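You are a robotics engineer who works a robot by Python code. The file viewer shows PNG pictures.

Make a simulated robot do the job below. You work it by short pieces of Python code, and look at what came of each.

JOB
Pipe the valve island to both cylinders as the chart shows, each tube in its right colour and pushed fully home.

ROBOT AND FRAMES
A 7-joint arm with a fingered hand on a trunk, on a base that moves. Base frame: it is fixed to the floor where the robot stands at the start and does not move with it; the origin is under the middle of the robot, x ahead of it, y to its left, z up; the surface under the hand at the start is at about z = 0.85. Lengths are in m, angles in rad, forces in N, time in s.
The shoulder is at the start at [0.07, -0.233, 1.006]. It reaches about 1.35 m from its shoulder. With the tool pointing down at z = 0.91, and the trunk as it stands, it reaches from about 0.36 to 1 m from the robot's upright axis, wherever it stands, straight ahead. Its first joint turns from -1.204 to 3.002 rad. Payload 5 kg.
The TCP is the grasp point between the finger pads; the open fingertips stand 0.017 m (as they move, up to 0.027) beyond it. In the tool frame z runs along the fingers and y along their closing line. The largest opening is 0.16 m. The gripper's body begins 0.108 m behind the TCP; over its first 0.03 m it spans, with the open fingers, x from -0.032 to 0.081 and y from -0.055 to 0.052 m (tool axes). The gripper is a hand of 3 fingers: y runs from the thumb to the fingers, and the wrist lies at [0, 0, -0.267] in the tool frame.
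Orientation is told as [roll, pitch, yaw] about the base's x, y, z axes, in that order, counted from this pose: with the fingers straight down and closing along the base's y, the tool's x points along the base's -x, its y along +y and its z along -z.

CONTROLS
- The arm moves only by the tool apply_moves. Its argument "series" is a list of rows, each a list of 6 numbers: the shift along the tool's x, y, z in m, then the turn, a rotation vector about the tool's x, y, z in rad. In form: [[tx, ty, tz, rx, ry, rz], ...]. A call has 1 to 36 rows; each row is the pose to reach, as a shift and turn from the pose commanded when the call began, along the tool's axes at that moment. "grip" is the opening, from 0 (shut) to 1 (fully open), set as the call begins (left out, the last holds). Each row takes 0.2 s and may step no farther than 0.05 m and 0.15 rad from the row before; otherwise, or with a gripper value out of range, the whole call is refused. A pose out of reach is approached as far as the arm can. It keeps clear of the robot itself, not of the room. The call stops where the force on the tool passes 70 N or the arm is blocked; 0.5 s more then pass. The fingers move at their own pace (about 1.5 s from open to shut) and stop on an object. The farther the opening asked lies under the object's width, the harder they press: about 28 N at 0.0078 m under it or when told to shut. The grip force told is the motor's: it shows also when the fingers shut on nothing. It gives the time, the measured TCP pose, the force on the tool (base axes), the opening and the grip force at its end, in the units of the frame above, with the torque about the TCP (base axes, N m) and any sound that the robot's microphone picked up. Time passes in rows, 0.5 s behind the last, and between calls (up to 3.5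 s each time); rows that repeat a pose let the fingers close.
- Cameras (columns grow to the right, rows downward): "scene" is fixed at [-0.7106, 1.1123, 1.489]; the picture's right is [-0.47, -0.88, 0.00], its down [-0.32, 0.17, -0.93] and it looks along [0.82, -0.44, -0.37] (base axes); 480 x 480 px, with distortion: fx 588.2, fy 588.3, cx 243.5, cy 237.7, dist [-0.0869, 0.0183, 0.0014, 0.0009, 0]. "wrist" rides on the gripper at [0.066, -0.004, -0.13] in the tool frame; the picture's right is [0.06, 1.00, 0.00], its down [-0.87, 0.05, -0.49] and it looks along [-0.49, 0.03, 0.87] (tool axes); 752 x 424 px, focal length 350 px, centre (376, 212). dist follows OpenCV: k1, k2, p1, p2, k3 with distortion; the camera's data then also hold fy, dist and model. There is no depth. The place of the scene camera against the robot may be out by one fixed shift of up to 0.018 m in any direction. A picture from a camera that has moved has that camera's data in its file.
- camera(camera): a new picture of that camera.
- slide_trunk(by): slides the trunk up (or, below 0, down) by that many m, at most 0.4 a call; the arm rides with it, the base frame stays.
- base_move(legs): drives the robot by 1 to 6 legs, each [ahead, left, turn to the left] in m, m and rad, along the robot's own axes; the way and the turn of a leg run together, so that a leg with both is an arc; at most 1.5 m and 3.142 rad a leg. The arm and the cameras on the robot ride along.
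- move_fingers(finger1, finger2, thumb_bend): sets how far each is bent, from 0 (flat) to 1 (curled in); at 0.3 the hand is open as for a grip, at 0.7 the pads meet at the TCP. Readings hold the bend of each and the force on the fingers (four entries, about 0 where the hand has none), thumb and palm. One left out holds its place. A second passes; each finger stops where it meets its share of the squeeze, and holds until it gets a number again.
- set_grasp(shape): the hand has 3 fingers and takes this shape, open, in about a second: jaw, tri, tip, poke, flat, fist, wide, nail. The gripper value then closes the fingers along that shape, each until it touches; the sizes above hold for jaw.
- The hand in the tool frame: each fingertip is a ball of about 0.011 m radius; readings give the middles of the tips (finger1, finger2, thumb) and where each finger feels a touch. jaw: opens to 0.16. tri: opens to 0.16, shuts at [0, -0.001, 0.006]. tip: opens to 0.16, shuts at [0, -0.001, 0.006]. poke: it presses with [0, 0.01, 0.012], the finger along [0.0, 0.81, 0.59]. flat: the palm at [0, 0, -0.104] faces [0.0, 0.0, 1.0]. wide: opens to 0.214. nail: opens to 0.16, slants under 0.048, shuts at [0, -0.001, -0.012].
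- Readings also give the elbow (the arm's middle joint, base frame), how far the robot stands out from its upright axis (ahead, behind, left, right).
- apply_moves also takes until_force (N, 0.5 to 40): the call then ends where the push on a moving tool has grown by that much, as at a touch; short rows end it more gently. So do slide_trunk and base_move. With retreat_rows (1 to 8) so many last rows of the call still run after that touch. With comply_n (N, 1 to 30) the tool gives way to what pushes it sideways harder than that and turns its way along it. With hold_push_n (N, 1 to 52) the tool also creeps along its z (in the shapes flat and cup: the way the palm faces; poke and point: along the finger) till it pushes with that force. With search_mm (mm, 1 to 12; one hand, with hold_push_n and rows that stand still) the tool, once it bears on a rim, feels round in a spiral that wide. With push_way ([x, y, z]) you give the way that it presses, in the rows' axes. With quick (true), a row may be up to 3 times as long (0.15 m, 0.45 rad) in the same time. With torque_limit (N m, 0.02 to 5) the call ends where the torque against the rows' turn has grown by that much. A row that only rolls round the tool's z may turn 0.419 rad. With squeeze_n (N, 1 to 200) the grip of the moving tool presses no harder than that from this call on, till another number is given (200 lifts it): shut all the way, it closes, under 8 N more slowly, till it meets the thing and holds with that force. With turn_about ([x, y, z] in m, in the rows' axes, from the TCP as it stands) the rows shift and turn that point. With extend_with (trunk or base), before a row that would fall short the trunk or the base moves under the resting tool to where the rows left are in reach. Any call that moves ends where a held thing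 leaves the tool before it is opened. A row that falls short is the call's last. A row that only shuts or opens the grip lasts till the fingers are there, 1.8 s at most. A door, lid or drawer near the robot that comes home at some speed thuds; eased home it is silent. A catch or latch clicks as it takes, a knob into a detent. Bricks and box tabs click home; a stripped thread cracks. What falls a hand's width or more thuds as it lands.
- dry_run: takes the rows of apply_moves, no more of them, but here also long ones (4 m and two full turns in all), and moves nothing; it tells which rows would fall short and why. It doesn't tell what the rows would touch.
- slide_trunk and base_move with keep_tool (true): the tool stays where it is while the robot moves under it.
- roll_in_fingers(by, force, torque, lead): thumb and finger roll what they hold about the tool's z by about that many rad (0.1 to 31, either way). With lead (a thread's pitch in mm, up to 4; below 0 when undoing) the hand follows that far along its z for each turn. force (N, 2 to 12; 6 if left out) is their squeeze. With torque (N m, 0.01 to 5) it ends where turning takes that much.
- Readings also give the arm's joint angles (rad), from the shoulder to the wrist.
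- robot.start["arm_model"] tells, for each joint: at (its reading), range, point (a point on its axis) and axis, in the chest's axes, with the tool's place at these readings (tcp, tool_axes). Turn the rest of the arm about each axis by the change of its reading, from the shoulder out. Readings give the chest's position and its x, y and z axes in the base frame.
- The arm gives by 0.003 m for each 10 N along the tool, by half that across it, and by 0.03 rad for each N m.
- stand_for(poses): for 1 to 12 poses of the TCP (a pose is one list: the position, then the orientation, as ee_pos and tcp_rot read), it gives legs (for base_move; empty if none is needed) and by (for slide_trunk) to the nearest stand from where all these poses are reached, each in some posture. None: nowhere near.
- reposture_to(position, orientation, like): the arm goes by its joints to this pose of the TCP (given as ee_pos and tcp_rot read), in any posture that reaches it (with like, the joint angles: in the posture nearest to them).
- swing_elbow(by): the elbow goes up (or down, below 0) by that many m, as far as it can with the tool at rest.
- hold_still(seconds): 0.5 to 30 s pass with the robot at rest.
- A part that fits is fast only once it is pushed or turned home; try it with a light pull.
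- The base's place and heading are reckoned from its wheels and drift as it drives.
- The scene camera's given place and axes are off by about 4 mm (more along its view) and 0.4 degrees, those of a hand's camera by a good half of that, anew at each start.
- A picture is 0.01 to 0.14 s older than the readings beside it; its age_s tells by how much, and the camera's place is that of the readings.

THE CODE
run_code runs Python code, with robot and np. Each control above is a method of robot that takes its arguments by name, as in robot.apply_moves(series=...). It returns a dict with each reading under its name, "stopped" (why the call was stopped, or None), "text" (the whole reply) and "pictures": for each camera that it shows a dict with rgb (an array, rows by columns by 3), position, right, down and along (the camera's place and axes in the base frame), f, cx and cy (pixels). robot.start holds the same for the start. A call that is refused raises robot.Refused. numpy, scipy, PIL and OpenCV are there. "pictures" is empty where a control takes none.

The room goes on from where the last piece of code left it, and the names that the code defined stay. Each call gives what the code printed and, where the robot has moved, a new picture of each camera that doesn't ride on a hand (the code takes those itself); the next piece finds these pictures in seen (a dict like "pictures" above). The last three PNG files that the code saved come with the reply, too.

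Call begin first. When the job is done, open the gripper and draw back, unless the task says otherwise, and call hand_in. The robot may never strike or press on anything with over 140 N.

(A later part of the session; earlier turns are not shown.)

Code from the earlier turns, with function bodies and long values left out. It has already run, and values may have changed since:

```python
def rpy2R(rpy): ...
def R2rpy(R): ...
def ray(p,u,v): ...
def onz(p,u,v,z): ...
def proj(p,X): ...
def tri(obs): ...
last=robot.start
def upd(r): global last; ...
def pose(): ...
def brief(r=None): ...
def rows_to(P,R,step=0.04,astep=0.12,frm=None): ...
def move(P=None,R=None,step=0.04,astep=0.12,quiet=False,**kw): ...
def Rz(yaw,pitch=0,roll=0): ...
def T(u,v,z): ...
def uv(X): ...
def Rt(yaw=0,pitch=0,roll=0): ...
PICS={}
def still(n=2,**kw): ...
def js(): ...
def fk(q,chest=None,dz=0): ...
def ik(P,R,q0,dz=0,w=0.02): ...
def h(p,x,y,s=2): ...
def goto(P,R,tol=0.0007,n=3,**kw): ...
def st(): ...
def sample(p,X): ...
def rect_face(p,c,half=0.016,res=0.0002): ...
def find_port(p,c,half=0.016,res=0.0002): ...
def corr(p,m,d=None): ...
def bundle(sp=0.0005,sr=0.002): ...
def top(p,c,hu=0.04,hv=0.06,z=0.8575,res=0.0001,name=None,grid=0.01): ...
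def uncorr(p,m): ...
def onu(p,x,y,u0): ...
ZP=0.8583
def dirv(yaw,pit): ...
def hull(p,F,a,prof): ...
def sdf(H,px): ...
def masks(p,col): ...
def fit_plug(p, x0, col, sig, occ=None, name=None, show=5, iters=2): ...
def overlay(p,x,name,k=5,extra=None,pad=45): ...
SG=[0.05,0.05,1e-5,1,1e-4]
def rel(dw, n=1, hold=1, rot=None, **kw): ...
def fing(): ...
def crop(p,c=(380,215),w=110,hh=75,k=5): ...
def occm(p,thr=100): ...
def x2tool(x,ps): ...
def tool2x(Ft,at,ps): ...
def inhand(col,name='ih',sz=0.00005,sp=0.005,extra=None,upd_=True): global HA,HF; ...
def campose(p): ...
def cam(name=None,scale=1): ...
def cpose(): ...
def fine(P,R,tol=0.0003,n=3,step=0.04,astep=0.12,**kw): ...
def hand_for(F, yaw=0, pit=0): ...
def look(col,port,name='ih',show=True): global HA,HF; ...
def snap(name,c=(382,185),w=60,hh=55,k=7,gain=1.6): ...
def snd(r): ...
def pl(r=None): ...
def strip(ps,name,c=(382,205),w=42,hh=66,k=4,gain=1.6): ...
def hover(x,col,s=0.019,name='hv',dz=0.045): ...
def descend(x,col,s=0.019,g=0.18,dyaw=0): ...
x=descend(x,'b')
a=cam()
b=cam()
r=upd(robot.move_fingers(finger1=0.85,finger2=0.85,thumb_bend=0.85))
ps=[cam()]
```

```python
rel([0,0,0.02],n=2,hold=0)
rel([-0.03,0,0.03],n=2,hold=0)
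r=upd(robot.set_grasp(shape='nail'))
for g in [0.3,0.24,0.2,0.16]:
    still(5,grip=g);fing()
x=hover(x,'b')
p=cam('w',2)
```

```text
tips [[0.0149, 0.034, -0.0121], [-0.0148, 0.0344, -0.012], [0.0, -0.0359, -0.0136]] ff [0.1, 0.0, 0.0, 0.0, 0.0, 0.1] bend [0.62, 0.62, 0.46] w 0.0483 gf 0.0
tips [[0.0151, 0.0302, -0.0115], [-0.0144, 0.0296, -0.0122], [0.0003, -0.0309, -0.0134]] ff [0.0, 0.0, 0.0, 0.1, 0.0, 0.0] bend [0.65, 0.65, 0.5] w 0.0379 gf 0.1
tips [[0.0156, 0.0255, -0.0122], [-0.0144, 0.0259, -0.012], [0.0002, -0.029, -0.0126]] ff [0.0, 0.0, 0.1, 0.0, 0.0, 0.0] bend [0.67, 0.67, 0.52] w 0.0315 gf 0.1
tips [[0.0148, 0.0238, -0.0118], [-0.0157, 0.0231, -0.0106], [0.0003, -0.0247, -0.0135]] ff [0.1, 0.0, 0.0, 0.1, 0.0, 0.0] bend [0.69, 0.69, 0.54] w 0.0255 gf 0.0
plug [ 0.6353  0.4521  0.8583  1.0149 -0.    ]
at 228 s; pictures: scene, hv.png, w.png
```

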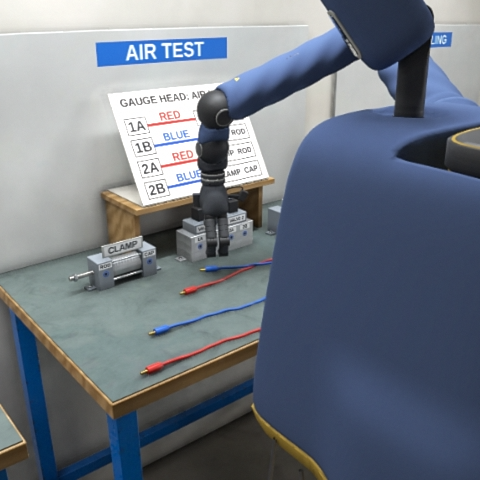

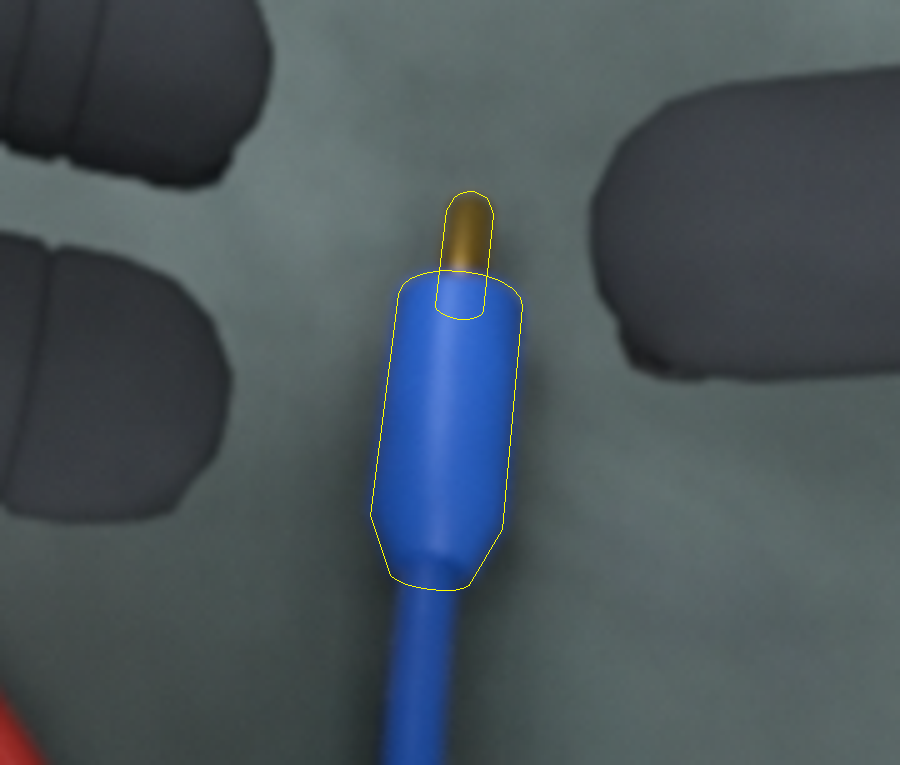

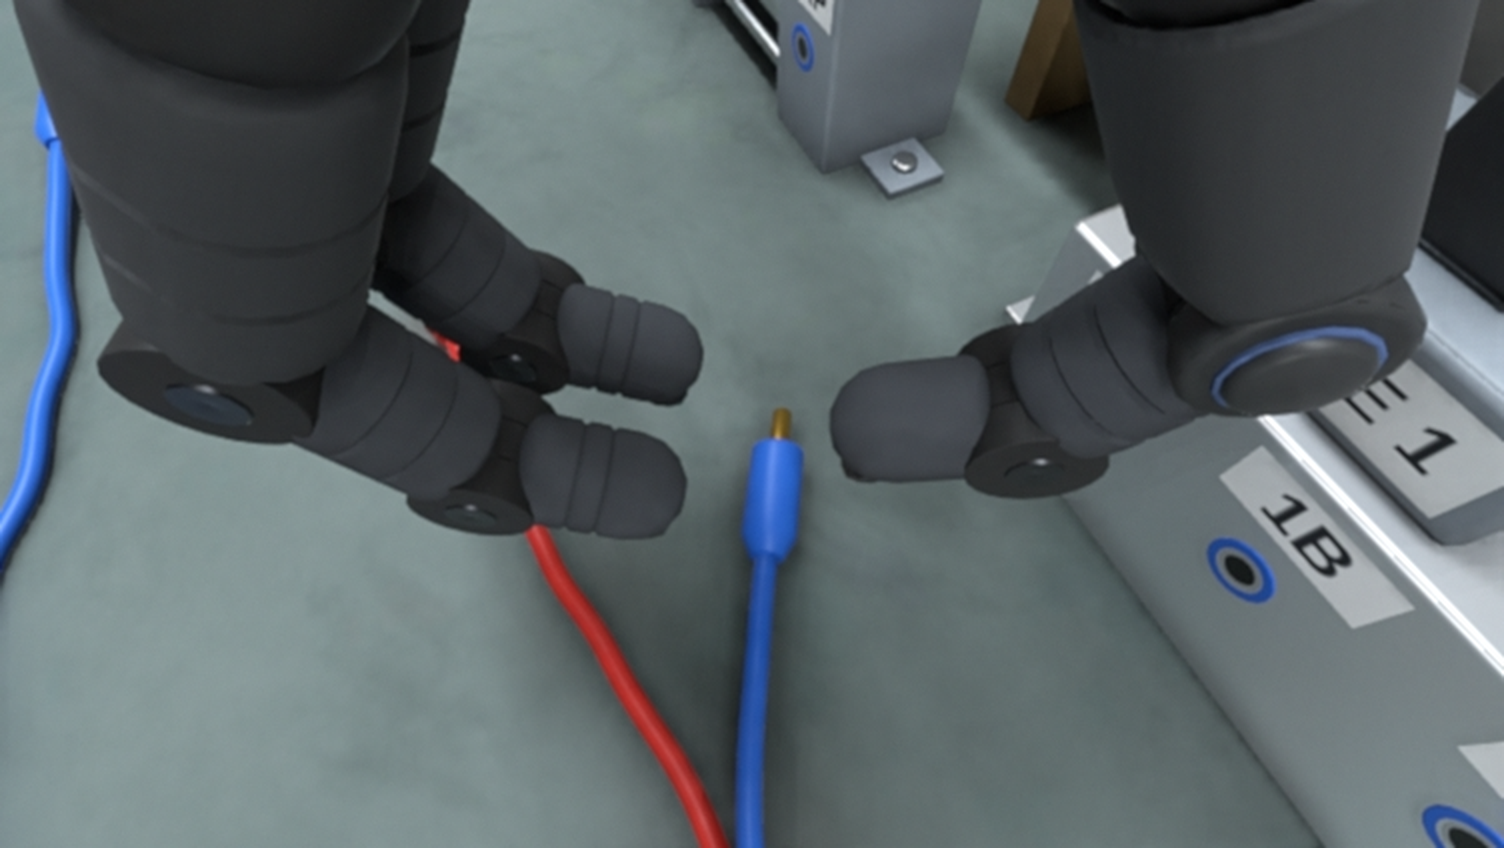

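```python
def toolpt(p,x,y,xt):
    o,d=ray(p,x,y);P,R=p['pose'];o=R.T@(o-P);d=R.T@d
    return (o+d*(xt-o[0])/d[0])*1000
p=PICS['w']
print('nail')
for n,x_,y_,xt in [('f1 dist',472,510,0.0255),('f1 dist outer edge',408,502,0.0255),('f1 mid',208,403,0.028),('f1 mid outer',100,368,0.028),('f2 dist',512,367,-0.0045),('th dist',1038,468,0.012),('th dist outer',1109,465,0.012),('th mid',1302,372,0.016),('th mid outer',1426,322,0.012),('f1 tip',686,485,0.015),('th tip',831,420,0),('f2 tip',703,352,-0.015)]:
    print(n,toolpt(*h(p,x_,y_),xt))
p=PICS['a0'];print('jaw 29mm')
for n,x_,y_,xt in [('f1 dist',510,533,0.0255),('f1 dist outer edge',451,522,0.0255),('f1 mid',316,428,0.028),('f1 mid outer',219,395,0.028),('f2 dist',545,394,-0.0045),('th dist',965,472,0.012),('th dist outer',1032,470,0.012),('th mid',1210,388,0.016),('th mid outer',1322,345,0.012),('f1 tip',686,515,0.015),('th tip',827,462,0),('f2 tip',699,397,-0.015)]:
    print(n,toolpt(*h(p,x_,y_),xt))
```

```text
nail
f1 dist [ 25.5     47.4276 -21.1992]
f1 dist outer edge [ 25.5     57.4984 -23.2066]
f1 mid [ 28.      66.0903 -58.1997]
f1 mid outer [ 28.      73.8269 -65.0718]
f2 dist [ -4.5     48.0209 -19.6909]
th dist [ 12.     -48.5672 -21.255 ]
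th dist outer [ 12.     -59.6021 -23.7607]
th mid [ 16.     -66.9865 -58.7062]
th mid outer [ 12.     -78.8097 -64.3804]
f1 tip [ 15.      13.1053 -12.7528]
th tip [  0.     -13.4692 -13.4748]
f2 tip [-15.      12.7916 -12.7649]
jaw 29mm
f1 dist [ 25.5     44.1159 -10.8776]
f1 dist outer edge [ 25.5    53.433 -14.848]
f1 mid [ 28.      55.5541 -53.0965]
f1 mid outer [ 28.      63.286  -60.2972]
f2 dist [ -4.5     44.095  -10.3136]
th dist [ 12.     -36.8129 -18.1957]
th dist outer [ 12.     -47.8399 -20.3634]
th mid [ 16.     -58.3657 -54.2403]
th mid outer [ 12.    -70.448 -59.096]
f1 tip [15.     14.3442  2.0323]
th tip [  0.     -14.361    4.6348]
f2 tip [-15.      14.8187   5.0226]
at 228 s; pictures: none, as the robot has not moved
```

```python
rel([-0.06,0,0.03],n=3,hold=0)
upd(robot.set_grasp(shape='jaw'));still(6,grip=0.18)
x=hover(x,'b',s=0.017);x=descend(x,'b',s=0.017)
still(8,grip=0.0,squeeze_n=8);pl();fing()
rel([0,0,0.002],n=2,hold=0)
rel([-0.02,0.0,0],n=10,hold=0,rot=[0,0,-0.25]);pl()
rel([0,0,-0.002],n=2,hold=0)
still(5,grip=0.18)
rel([0,0,0.035],n=3,hold=1);p=cam('w',1)
x[:2]+=[-0.02,0];x[3]-=0.25
x=fit_plug(p,x,'b',SG,occ=occm(p,80),name='hv');print(x)
```

```text
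plug [ 0.6352  0.4525  0.8583  1.0159 -0.    ]
corr [ 0.0812  1.7677 -0.1763  4.5236 -4.9478  7.6124]
corr [ 0.2878 -0.5507 -0.0143 -5.8821  1.3187 -2.8986]
uvz [0.6243 0.4391 0.8677] F [-0.1  0.4  1. ] ff [0.5, 0.1, 0.0, 0.0, 0.6, 0.0] gf 0.1 w 0.0292 
tool F [-16.2744  -1.2367   9.9022]
uvz [0.6244 0.4388 0.8681] F [0.1 0.  1.8] ff [2.5, 3.8, 0.0, 0.1, 6.2, 0.0] gf 6.2 w 0.0074 
tips [[0.0143, 0.0149, 0.0061], [-0.0155, 0.015, 0.0063], [-0.0001, -0.015, 0.0052]] ff [2.5, 3.8, 0.0, 0.1, 6.2, 0.0] bend [0.68, 0.68, 0.68] w 0.0074 gf 6.2
uvz [0.605  0.4394 0.8718] F [ 1.6 -0.2  4.3] ff [0.3, 1.8, 0.0, 0.0, 4.4, 0.0] gf 4.3 w 0.0064 
[ 0.6056  0.4609  0.8583  1.0972 -0.    ]
at 252 s; pictures: scene, dn.png, w.png, hv.png
```

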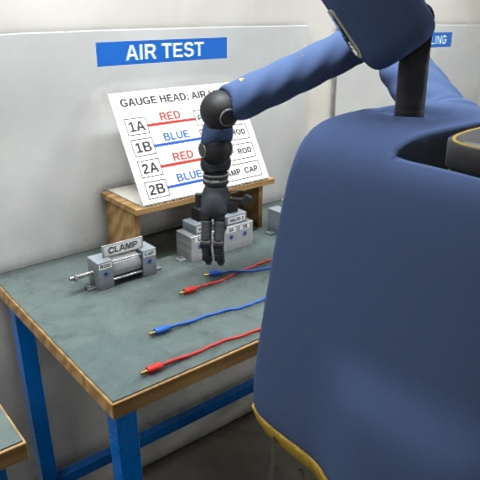

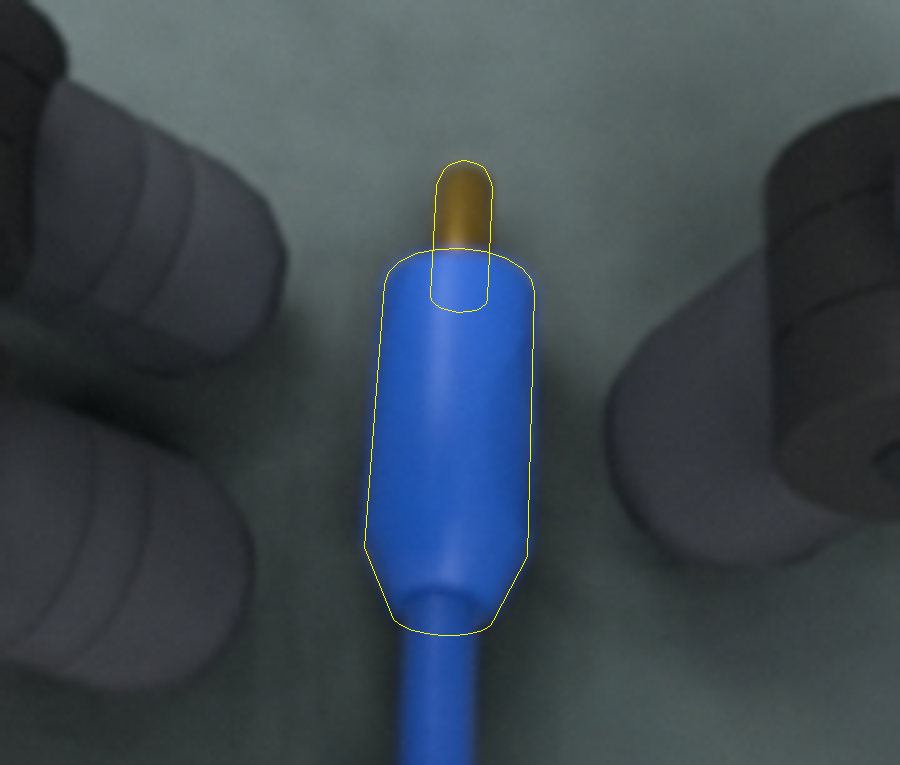

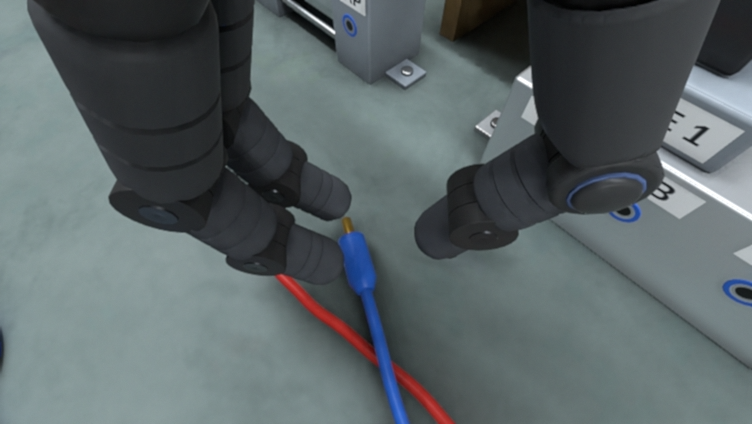

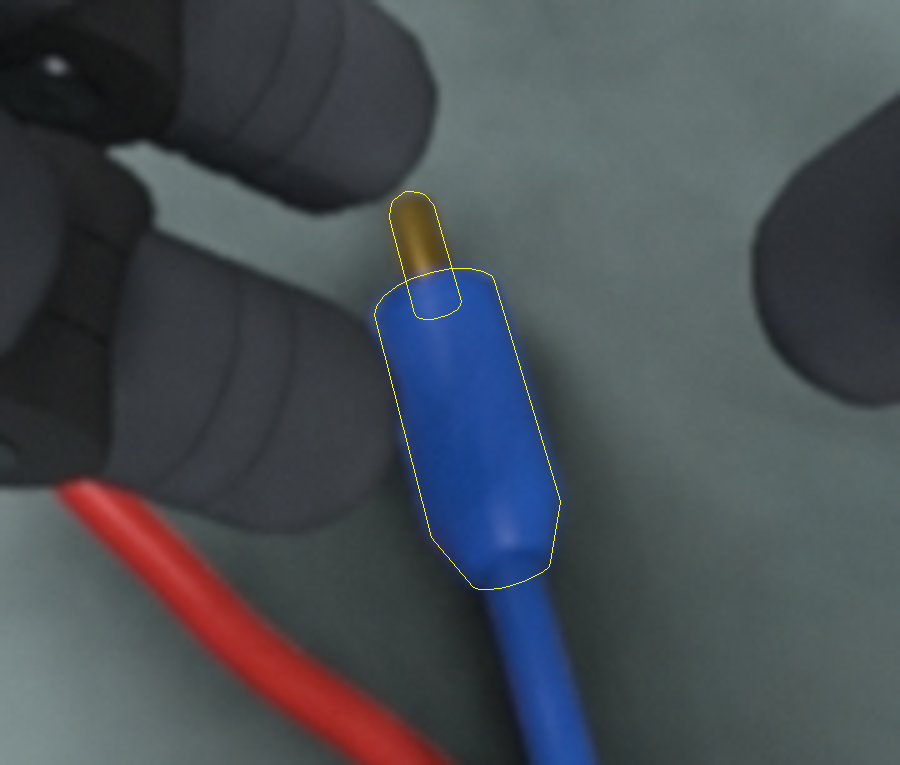

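```python
XB=x.copy()
move(T(0.55,0.53,0.93),Rt(1.6),quiet=True)
upd(robot.set_grasp(shape='nail'));still(6,grip=0.15);fing()
x=hover(np.array([0.556,0.564,ZP,1.63,0]),'r',s=0.017,dz=0.03)
p=cam('w',1)
```

```text
tips [[0.0156, 0.023, -0.012], [-0.0156, 0.0216, -0.0119], [0.0003, -0.0247, -0.0134]] ff [0.0, 0.1, 0.1, 0.1, 0.0, 0.0] bend [0.7, 0.7, 0.55] w 0.0245 gf 0.0
plug [ 0.5621  0.5654  0.8583  1.5508 -0.    ]
at 260 s; pictures: scene, hv.png, w.png
```

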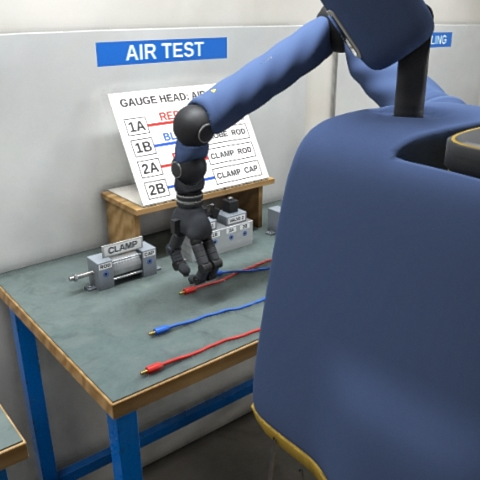

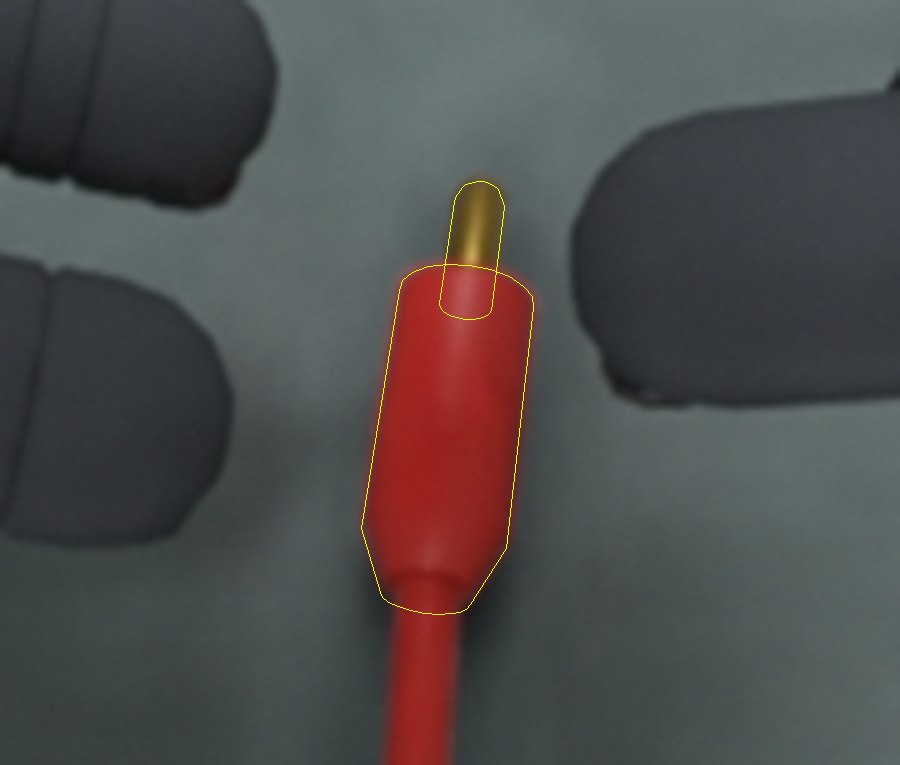

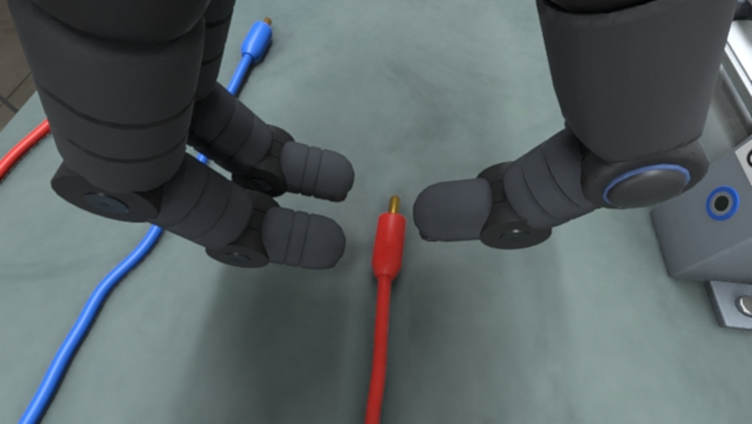

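```python
def descend(x,col,s=0.017,g=0.15,dyaw=0,zh=0.860):
    G=T(*x[:3])-s*dirv(x[3],0);G[2]=zh
    move(G+[0,0,0.012],Rt(x[3]+dyaw),quiet=True,step=0.02,grip=g)
    move(G+[0,0,0.002],Rt(x[3]+dyaw),quiet=True,step=0.005);still(2)
    for i in range(2):
        p=cam('dn',0);x=fit_plug(p,x,col,SG,occ=occm(p,80))
        G=T(*x[:3])-s*dirv(x[3],0);R=Rt(x[3]+dyaw);G=G+R@[0,0.0007,0];G[2]=zh
        rows=rows_to(G,R,0.005,0.05,frm=p['pose']);print('corr',np.array(rows[-1])*1000)
        if i==1 and np.abs(rows[-1][:2]).max()<0.0007: break
        upd(robot.apply_moves(series=rows+[rows[-1]]*2))
    r=rel([0,0,-0.016],n=20,hold=0,until_force=2.0);still(2);pl()
    p=cam('dn',0);x=fit_plug(p,x,col,SG,occ=occm(p,80),name='dn');print('tool F',x2tool(x,p['pose'])[0]*1000)
    return x
x=descend(x,'r')
ps=[cam()]
r=still(8,grip=0.0,squeeze_n=5,hold_push_n=3);pl();fing();print(last.get('touch'));ps.append(cam())
rel([0,0,0.008],n=1,hold=3);pl();fing();print(last.get('touch'));ps.append(cam())
r=still(8,grip=0.0,squeeze_n=15);pl();fing();print(last.get('touch'));ps.append(cam())
strip(ps,'strip',c=(382,200),w=52,k=4,gain=1.2)
```

```text
corr [ 2.0225 -0.2729  4.0163 -3.2661  0.1558 -3.1541]
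corr [-0.5682  0.1863  0.7722 -2.6129 -0.5253  0.0194]
uvz [0.5604 0.5462 0.8489] F [ 0.  -0.1  0.9] ff [0.1, 0.1, 0.0, 0.0, 0.7, 0.0] gf 0.1 w 0.0245 
tool F [-17.78    -1.0696  -9.4426]
uvz [0.5608 0.546  0.8484] F [-0.4  0.1  3.3] ff [1.6, 3.4, 0.0, 0.1, 4.8, 0.1] gf 5.1 w 0.0101 
tips [[0.0151, 0.0138, -0.0119], [-0.0151, 0.0147, -0.012], [0.0008, -0.0169, -0.0137]] ff [1.6, 3.4, 0.0, 0.1, 4.8, 0.1] bend [0.73, 0.73, 0.58] w 0.0101 gf 5.1
[[0.0122, 0.0073, -0.0093], [-0.014, 0.0087, -0.0087], [0.0002, -0.0097, -0.0076]]
uvz [0.5616 0.5468 0.8539] F [-0.2 -0.3 -0.1] ff [1.2, 2.1, 0.1, 0.1, 3.1, 0.0] gf 5.3 w 0.0098 
tips [[0.0151, 0.0138, -0.0119], [-0.0151, 0.0147, -0.012], [0.0004, -0.0164, -0.0126]] ff [1.2, 2.1, 0.1, 0.1, 3.1, 0.0] bend [0.73, 0.73, 0.58] w 0.0098 gf 5.3
[[0.0108, 0.005, -0.01], [-0.0151, 0.0063, -0.0117], [0.0005, -0.0078, -0.0093]]
uvz [0.5615 0.5469 0.854 ] F [-0.1 -0.4 -0. ] ff [3.9, 5.3, 0.0, 0.0, 9.2, 0.1] gf 10.5 w 0.007 
tips [[0.0148, 0.0126, -0.0123], [-0.0157, 0.0146, -0.0104], [0.0001, -0.0159, -0.013]] ff [3.9, 5.3, 0.0, 0.0, 9.2, 0.1] bend [0.73, 0.73, 0.59] w 0.007 gf 10.5
[[0.0125, 0.0056, -0.0089], [-0.0154, 0.0057, -0.01], [-0.0008, -0.0067, -0.0105]]
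at 272 s; pictures: scene, dn.png, strip.png
```

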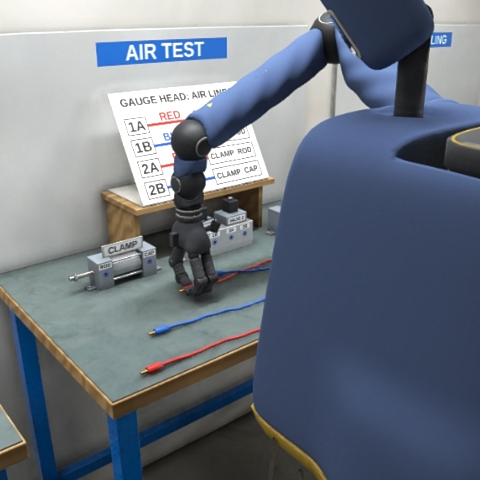

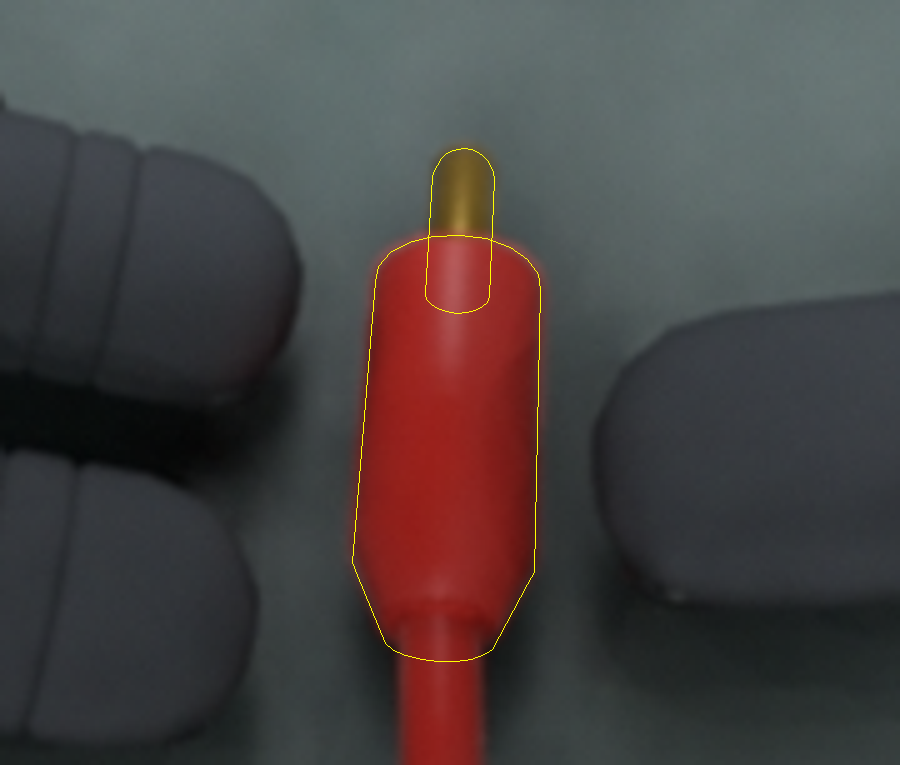

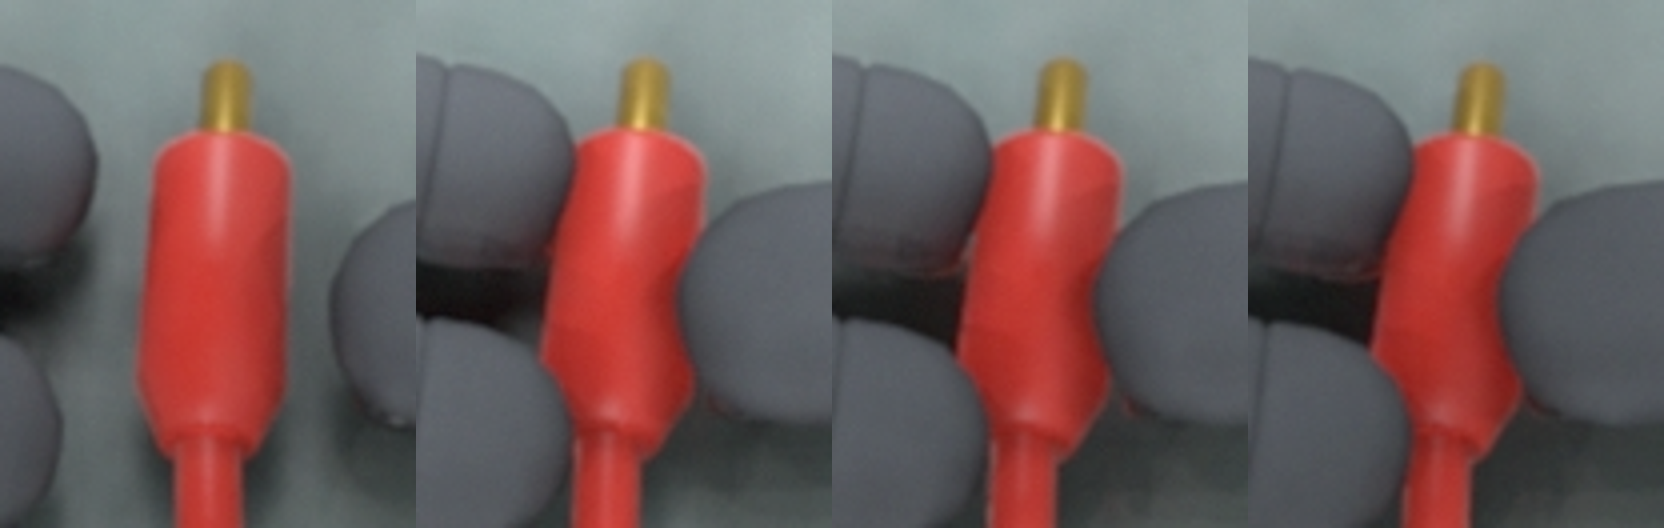

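```python
ps=[cam()]
r=still(10,grip=0.0,squeeze_n=28);pl();fing();print(last.get('touch'));ps.append(cam())
r=still(12);pl();fing();print(last.get('touch'));ps.append(cam())
r=upd(robot.hold_still(seconds=5));pl();fing();print(last.get('touch'));ps.append(cam())
strip(ps,'strip',c=(382,200),w=52,k=4,gain=1.2)
```

```text
uvz [0.5615 0.5469 0.8539] F [-0.  -0.2 -0.2] ff [7.2, 8.4, 0.0, 0.1, 16.0, 0.0] gf 19.4 w 0.0061 
tips [[0.0144, 0.0109, -0.0118], [-0.0154, 0.0139, -0.0117], [0.0001, -0.0159, -0.013]] ff [7.2, 8.4, 0.0, 0.1, 16.0, 0.0] bend [0.74, 0.73, 0.59] w 0.0061 gf 19.4
[[0.012, 0.0045, -0.0091], [-0.0151, 0.0062, -0.0093], [-0.0007, -0.0068, -0.0104]]
uvz [0.5615 0.5469 0.8539] F [-0.1 -0.1 -0.1] ff [7.1, 8.3, 0.0, 0.0, 16.0, 0.0] gf 19.0 w 0.0061 
tips [[0.0144, 0.0109, -0.0118], [-0.0154, 0.0139, -0.0117], [0.0001, -0.0159, -0.013]] ff [7.1, 8.3, 0.0, 0.0, 16.0, 0.0] bend [0.74, 0.73, 0.59] w 0.0061 gf 19.0
[[0.0119, 0.0052, -0.0094], [-0.0142, 0.0063, -0.0101], [-0.0022, -0.0072, -0.0102]]
uvz [0.5615 0.5469 0.8539] F [-0.  -0.3 -0.3] ff [7.0, 8.4, 0.1, 0.0, 16.0, 0.1] gf 19.0 w 0.0061 
tips [[0.0144, 0.0109, -0.0118], [-0.0154, 0.0139, -0.0117], [0.0001, -0.0159, -0.013]] ff [7.0, 8.4, 0.1, 0.0, 16.0, 0.1] bend [0.74, 0.73, 0.59] w 0.0061 gf 19.0
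[[0.0116, 0.0047, -0.0092], [-0.0155, 0.0063, -0.0102], [-0.001, -0.008, -0.0098]]
at 281 s; pictures: scene, strip.png
```

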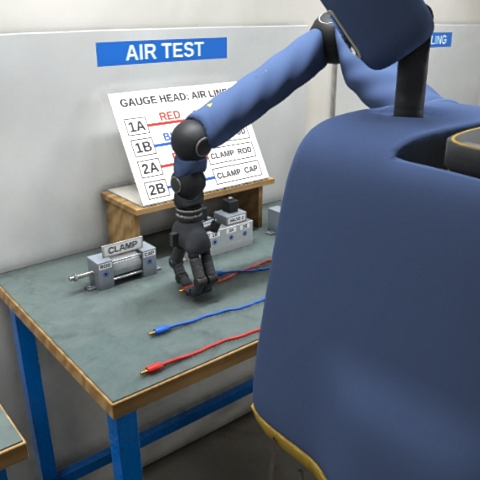

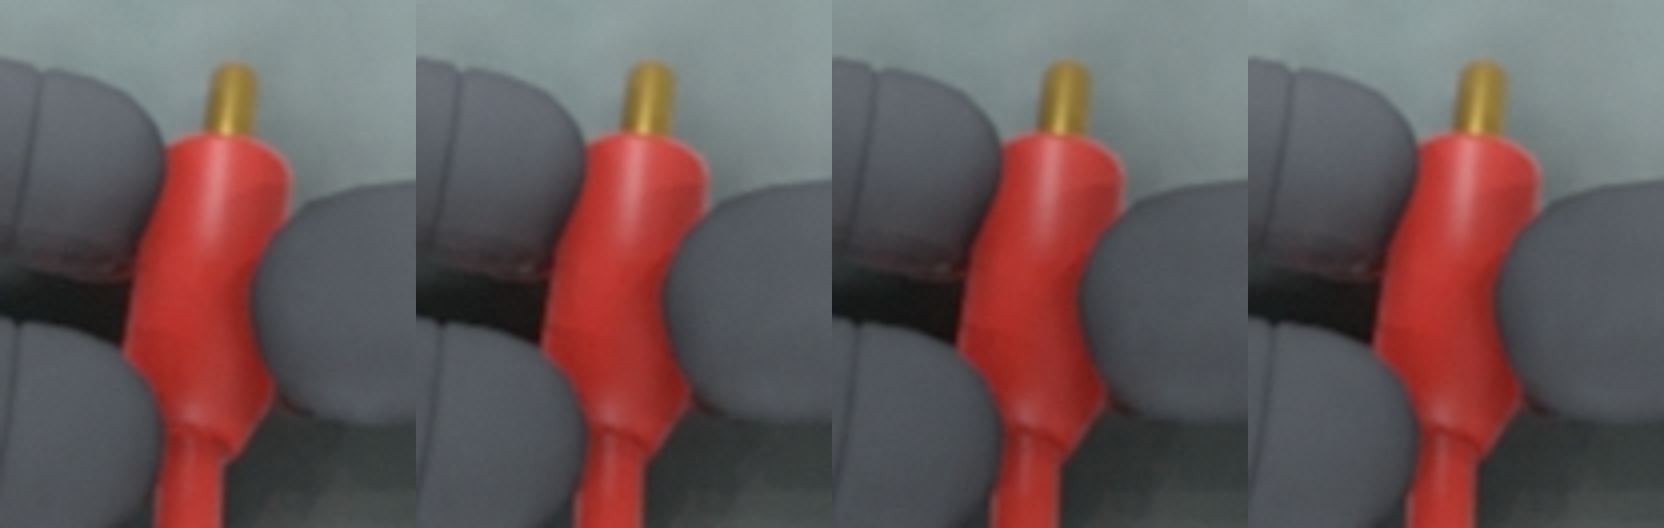

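```python
rel([-0.055,-0.01,0],n=12,hold=1,rot=[0,0,0.1]);pl()
r=rel([0,0,-0.008],n=10,hold=0,until_force=2.0);pl()
still(5,grip=0.15)
rel([0,0,0.05],n=4,hold=0)
x=hover(XB,'b',s=0.022,dz=0.04);p=cam('w',2)
```

```text
uvz [0.5065 0.5364 0.8553] F [ 0.3 -0.6  0.2] ff [6.9, 8.5, 0.0, 0.0, 16.0, 0.0] gf 19.7 w 0.0061 
uvz [0.5061 0.5362 0.8485] F [ 0.1 -0.   2.1] ff [9.1, 10.4, 0.0, 0.0, 20.0, 0.0] gf 24.4 w 0.006 stopped in row 10: the force on the tool changed by as much as was asked; the commanded pose now lies on the row's line, as far along as the tool got
plug [ 0.5747  0.4563  0.8583  1.0411 -0.    ]
at 292 s; pictures: scene, hv.png, w.png
```

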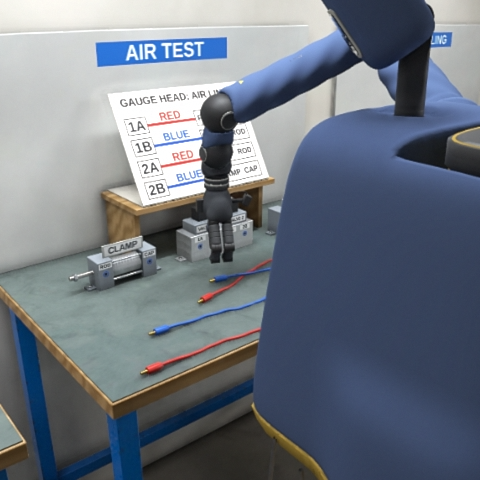

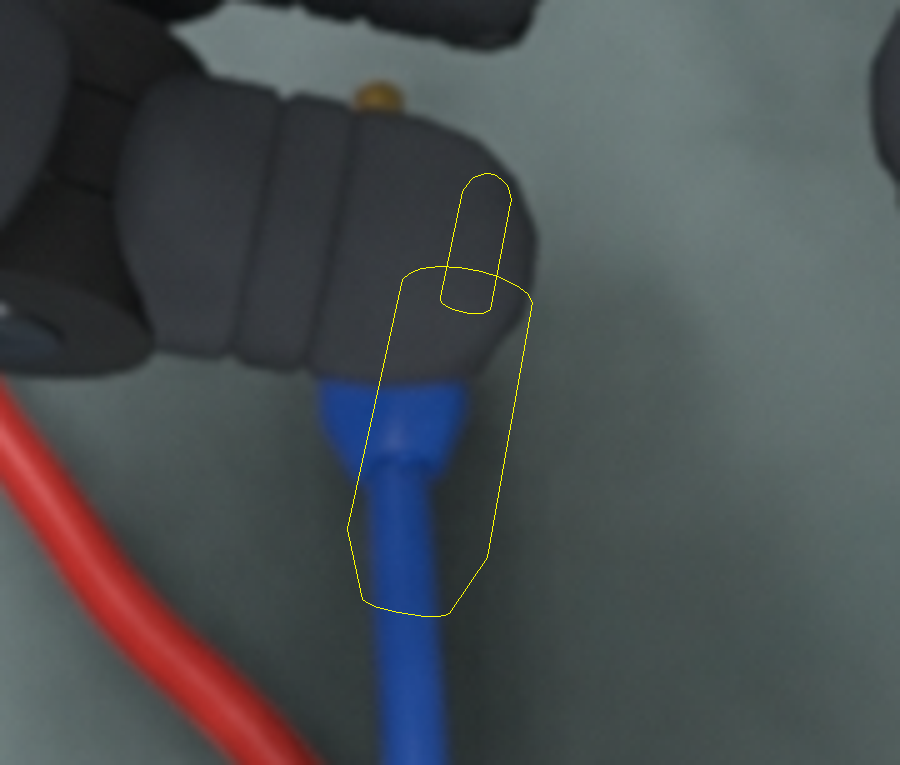

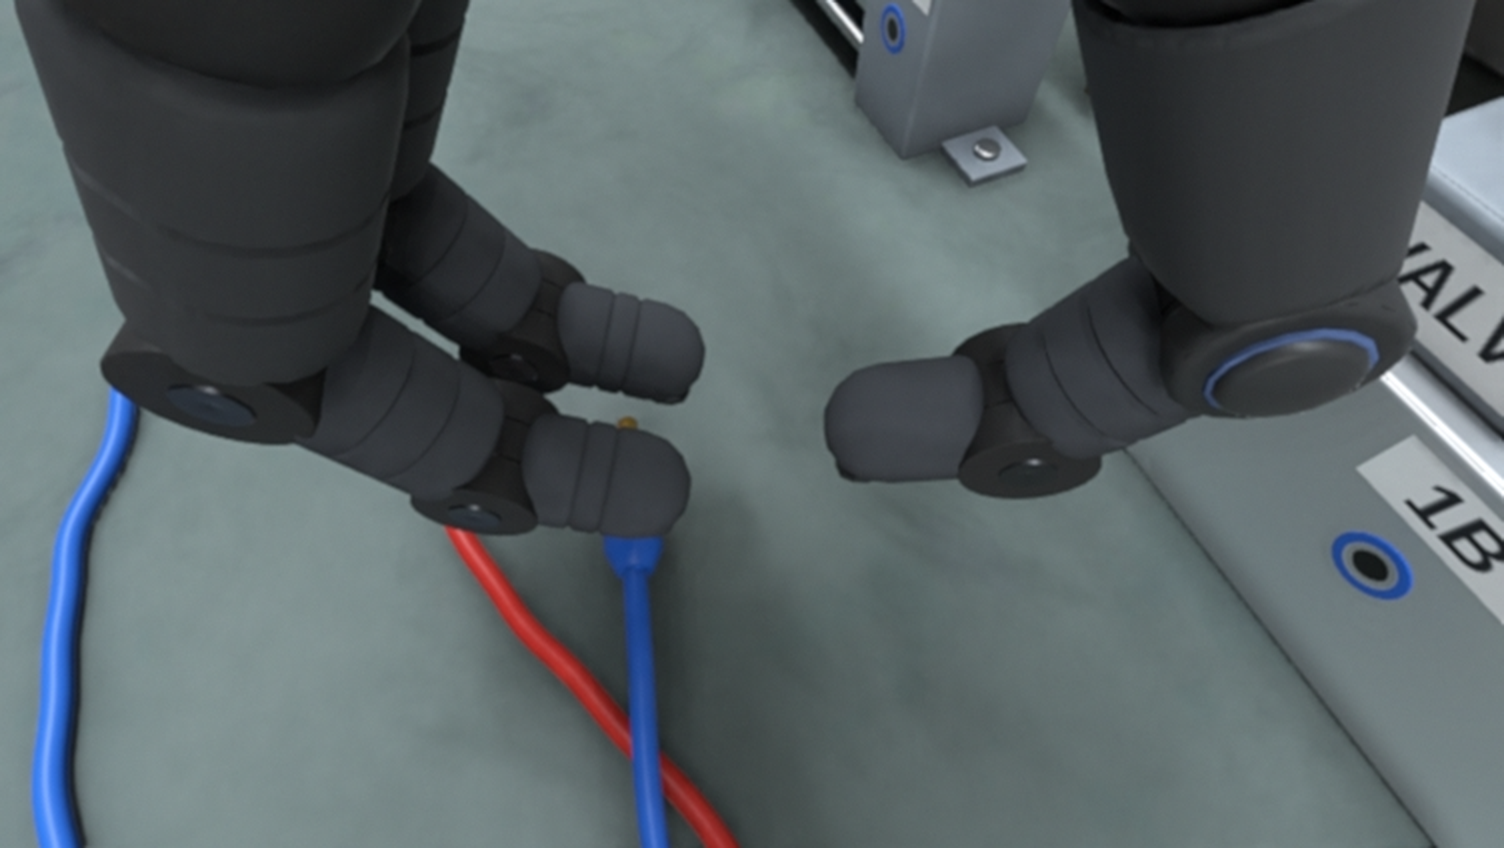

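```python
def guess(p,tip,rear,s=2):
    a=uv(onz(*h(p,*tip,s),ZP));b=uv(onz(*h(p,*rear,s),ZP));yaw=np.arctan2(*(a-b)[1::-1])
    return np.r_[a-0.014*uv(dirv(yaw,0)),yaw,0]
x=guess(p,(628,418),(634,575));print(x)
x=hover(x,'b',s=0.022,dz=0.03);p=cam('w',2)
top(p,x[:2],0.07,0.07,z=0.854,res=0.0002,name='top');
```

```text
[0.5704 0.4705 0.8583 1.2814 0.    ]
plug [ 0.5707  0.4702  0.8583  1.2986 -0.    ]
at 293 s; pictures: scene, hv.png, w.png, top.png
```

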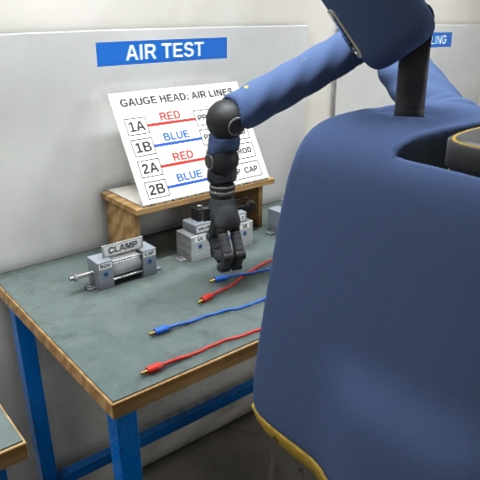

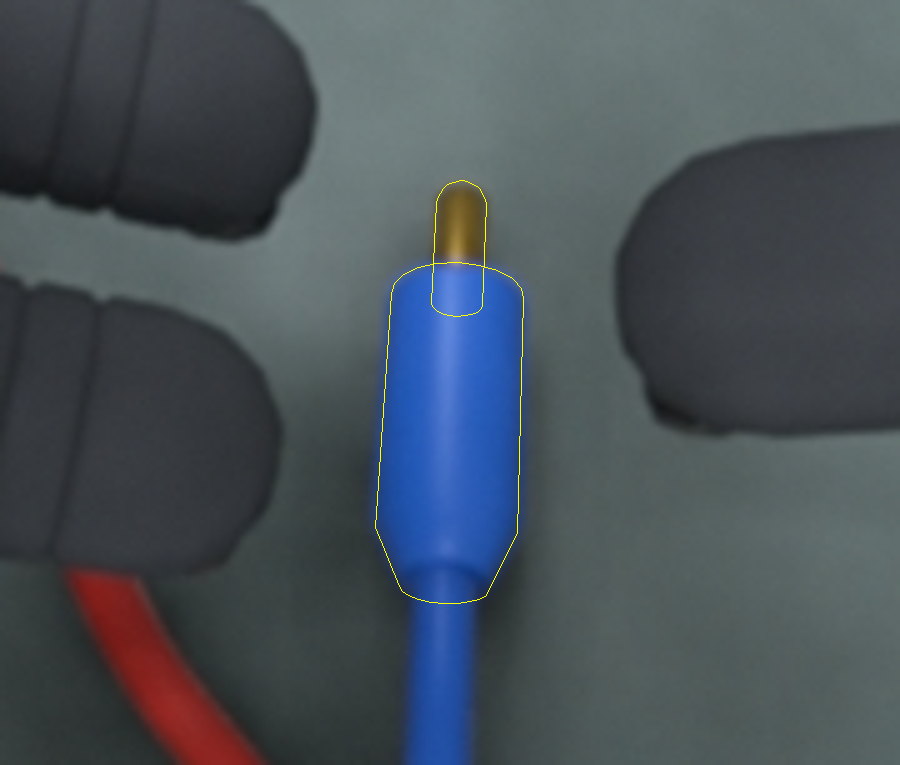

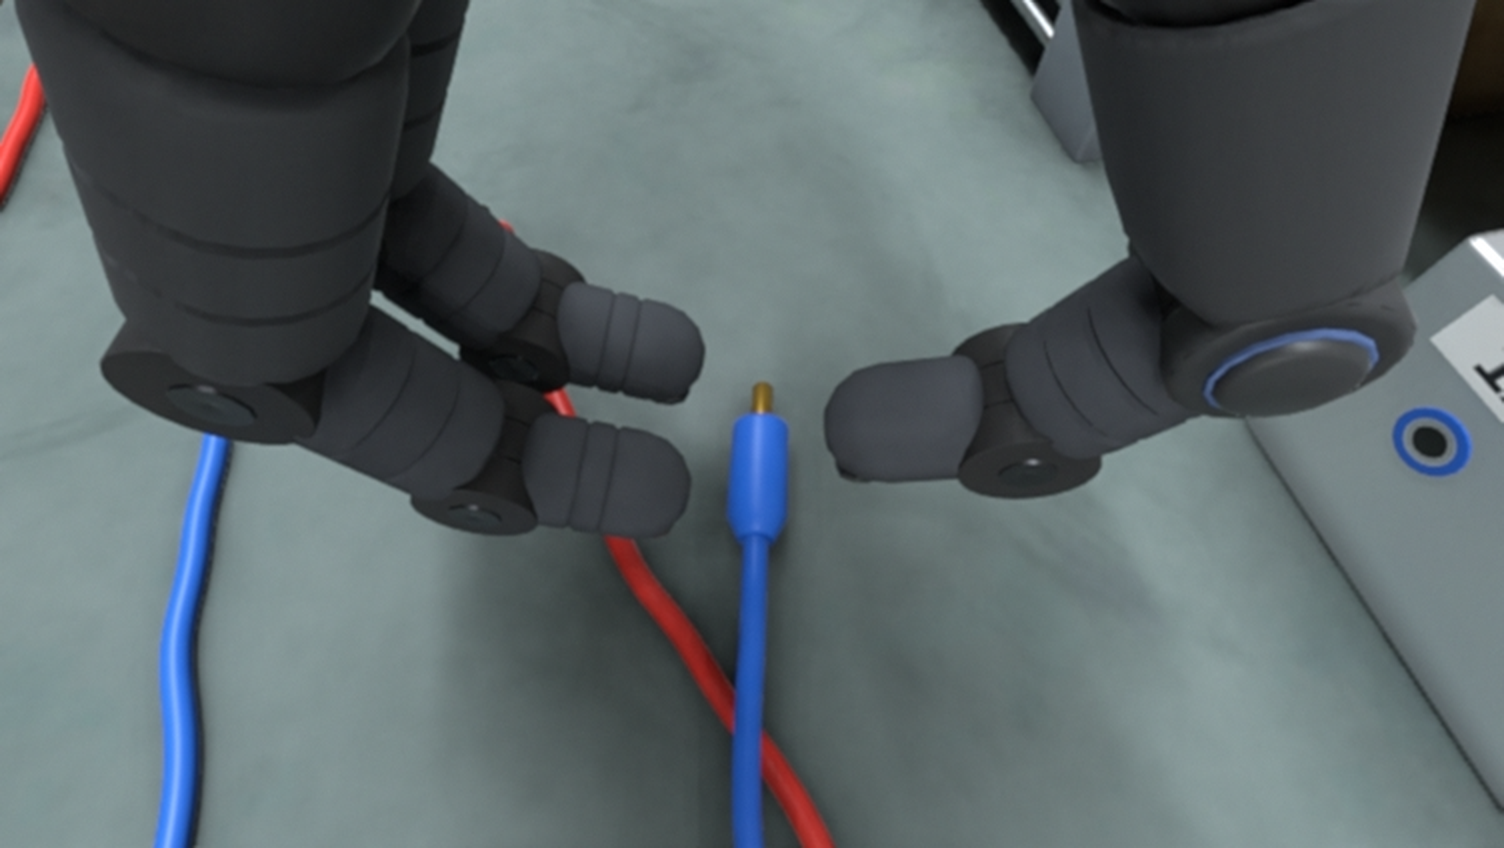

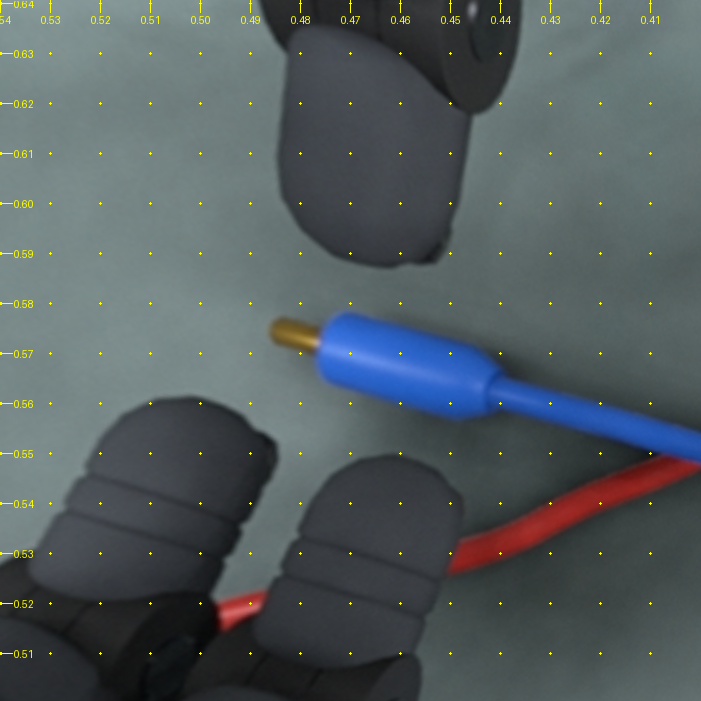

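```python
G=T(*x[:3])+0.004*dirv(x[3],0);G[2]=0.87
move(G,Rt(x[3]),quiet=True);G[2]=0.858;move(G,Rt(x[3]),quiet=True,step=0.004)
r=rel([0,0,-0.007],n=9,hold=0,until_force=2.0);pl()
d=uv(dirv(x[3]-np.pi/2,0))
rel(d*0.04,n=12,hold=0);pl()
rel(-d*0.005,n=2,hold=0)
rel([0,0,0.04],n=4,hold=1)
x2=x.copy();x2[:3]+=d*0.035;x2[3]-=0.3
x=hover(x2,'b',s=0.022,dz=0.035);p=cam('w',2)
```

```text
uvz [0.5724 0.4726 0.8505] F [0.8 0.4 0. ] ff [0.0, 0.0, 0.0, 0.1, 0.0, 0.1] gf 0.1 w 0.0251 
uvz [0.6105 0.4621 0.8495] F [-0.8  0.7  0.7] ff [0.1, 0.0, 0.0, 0.1, 0.1, 0.0] gf 0.0 w 0.0251 
plug [ 0.6052  0.4597  0.8583  1.0538 -0.    ]
at 304 s; pictures: scene, hv.png, w.png
```

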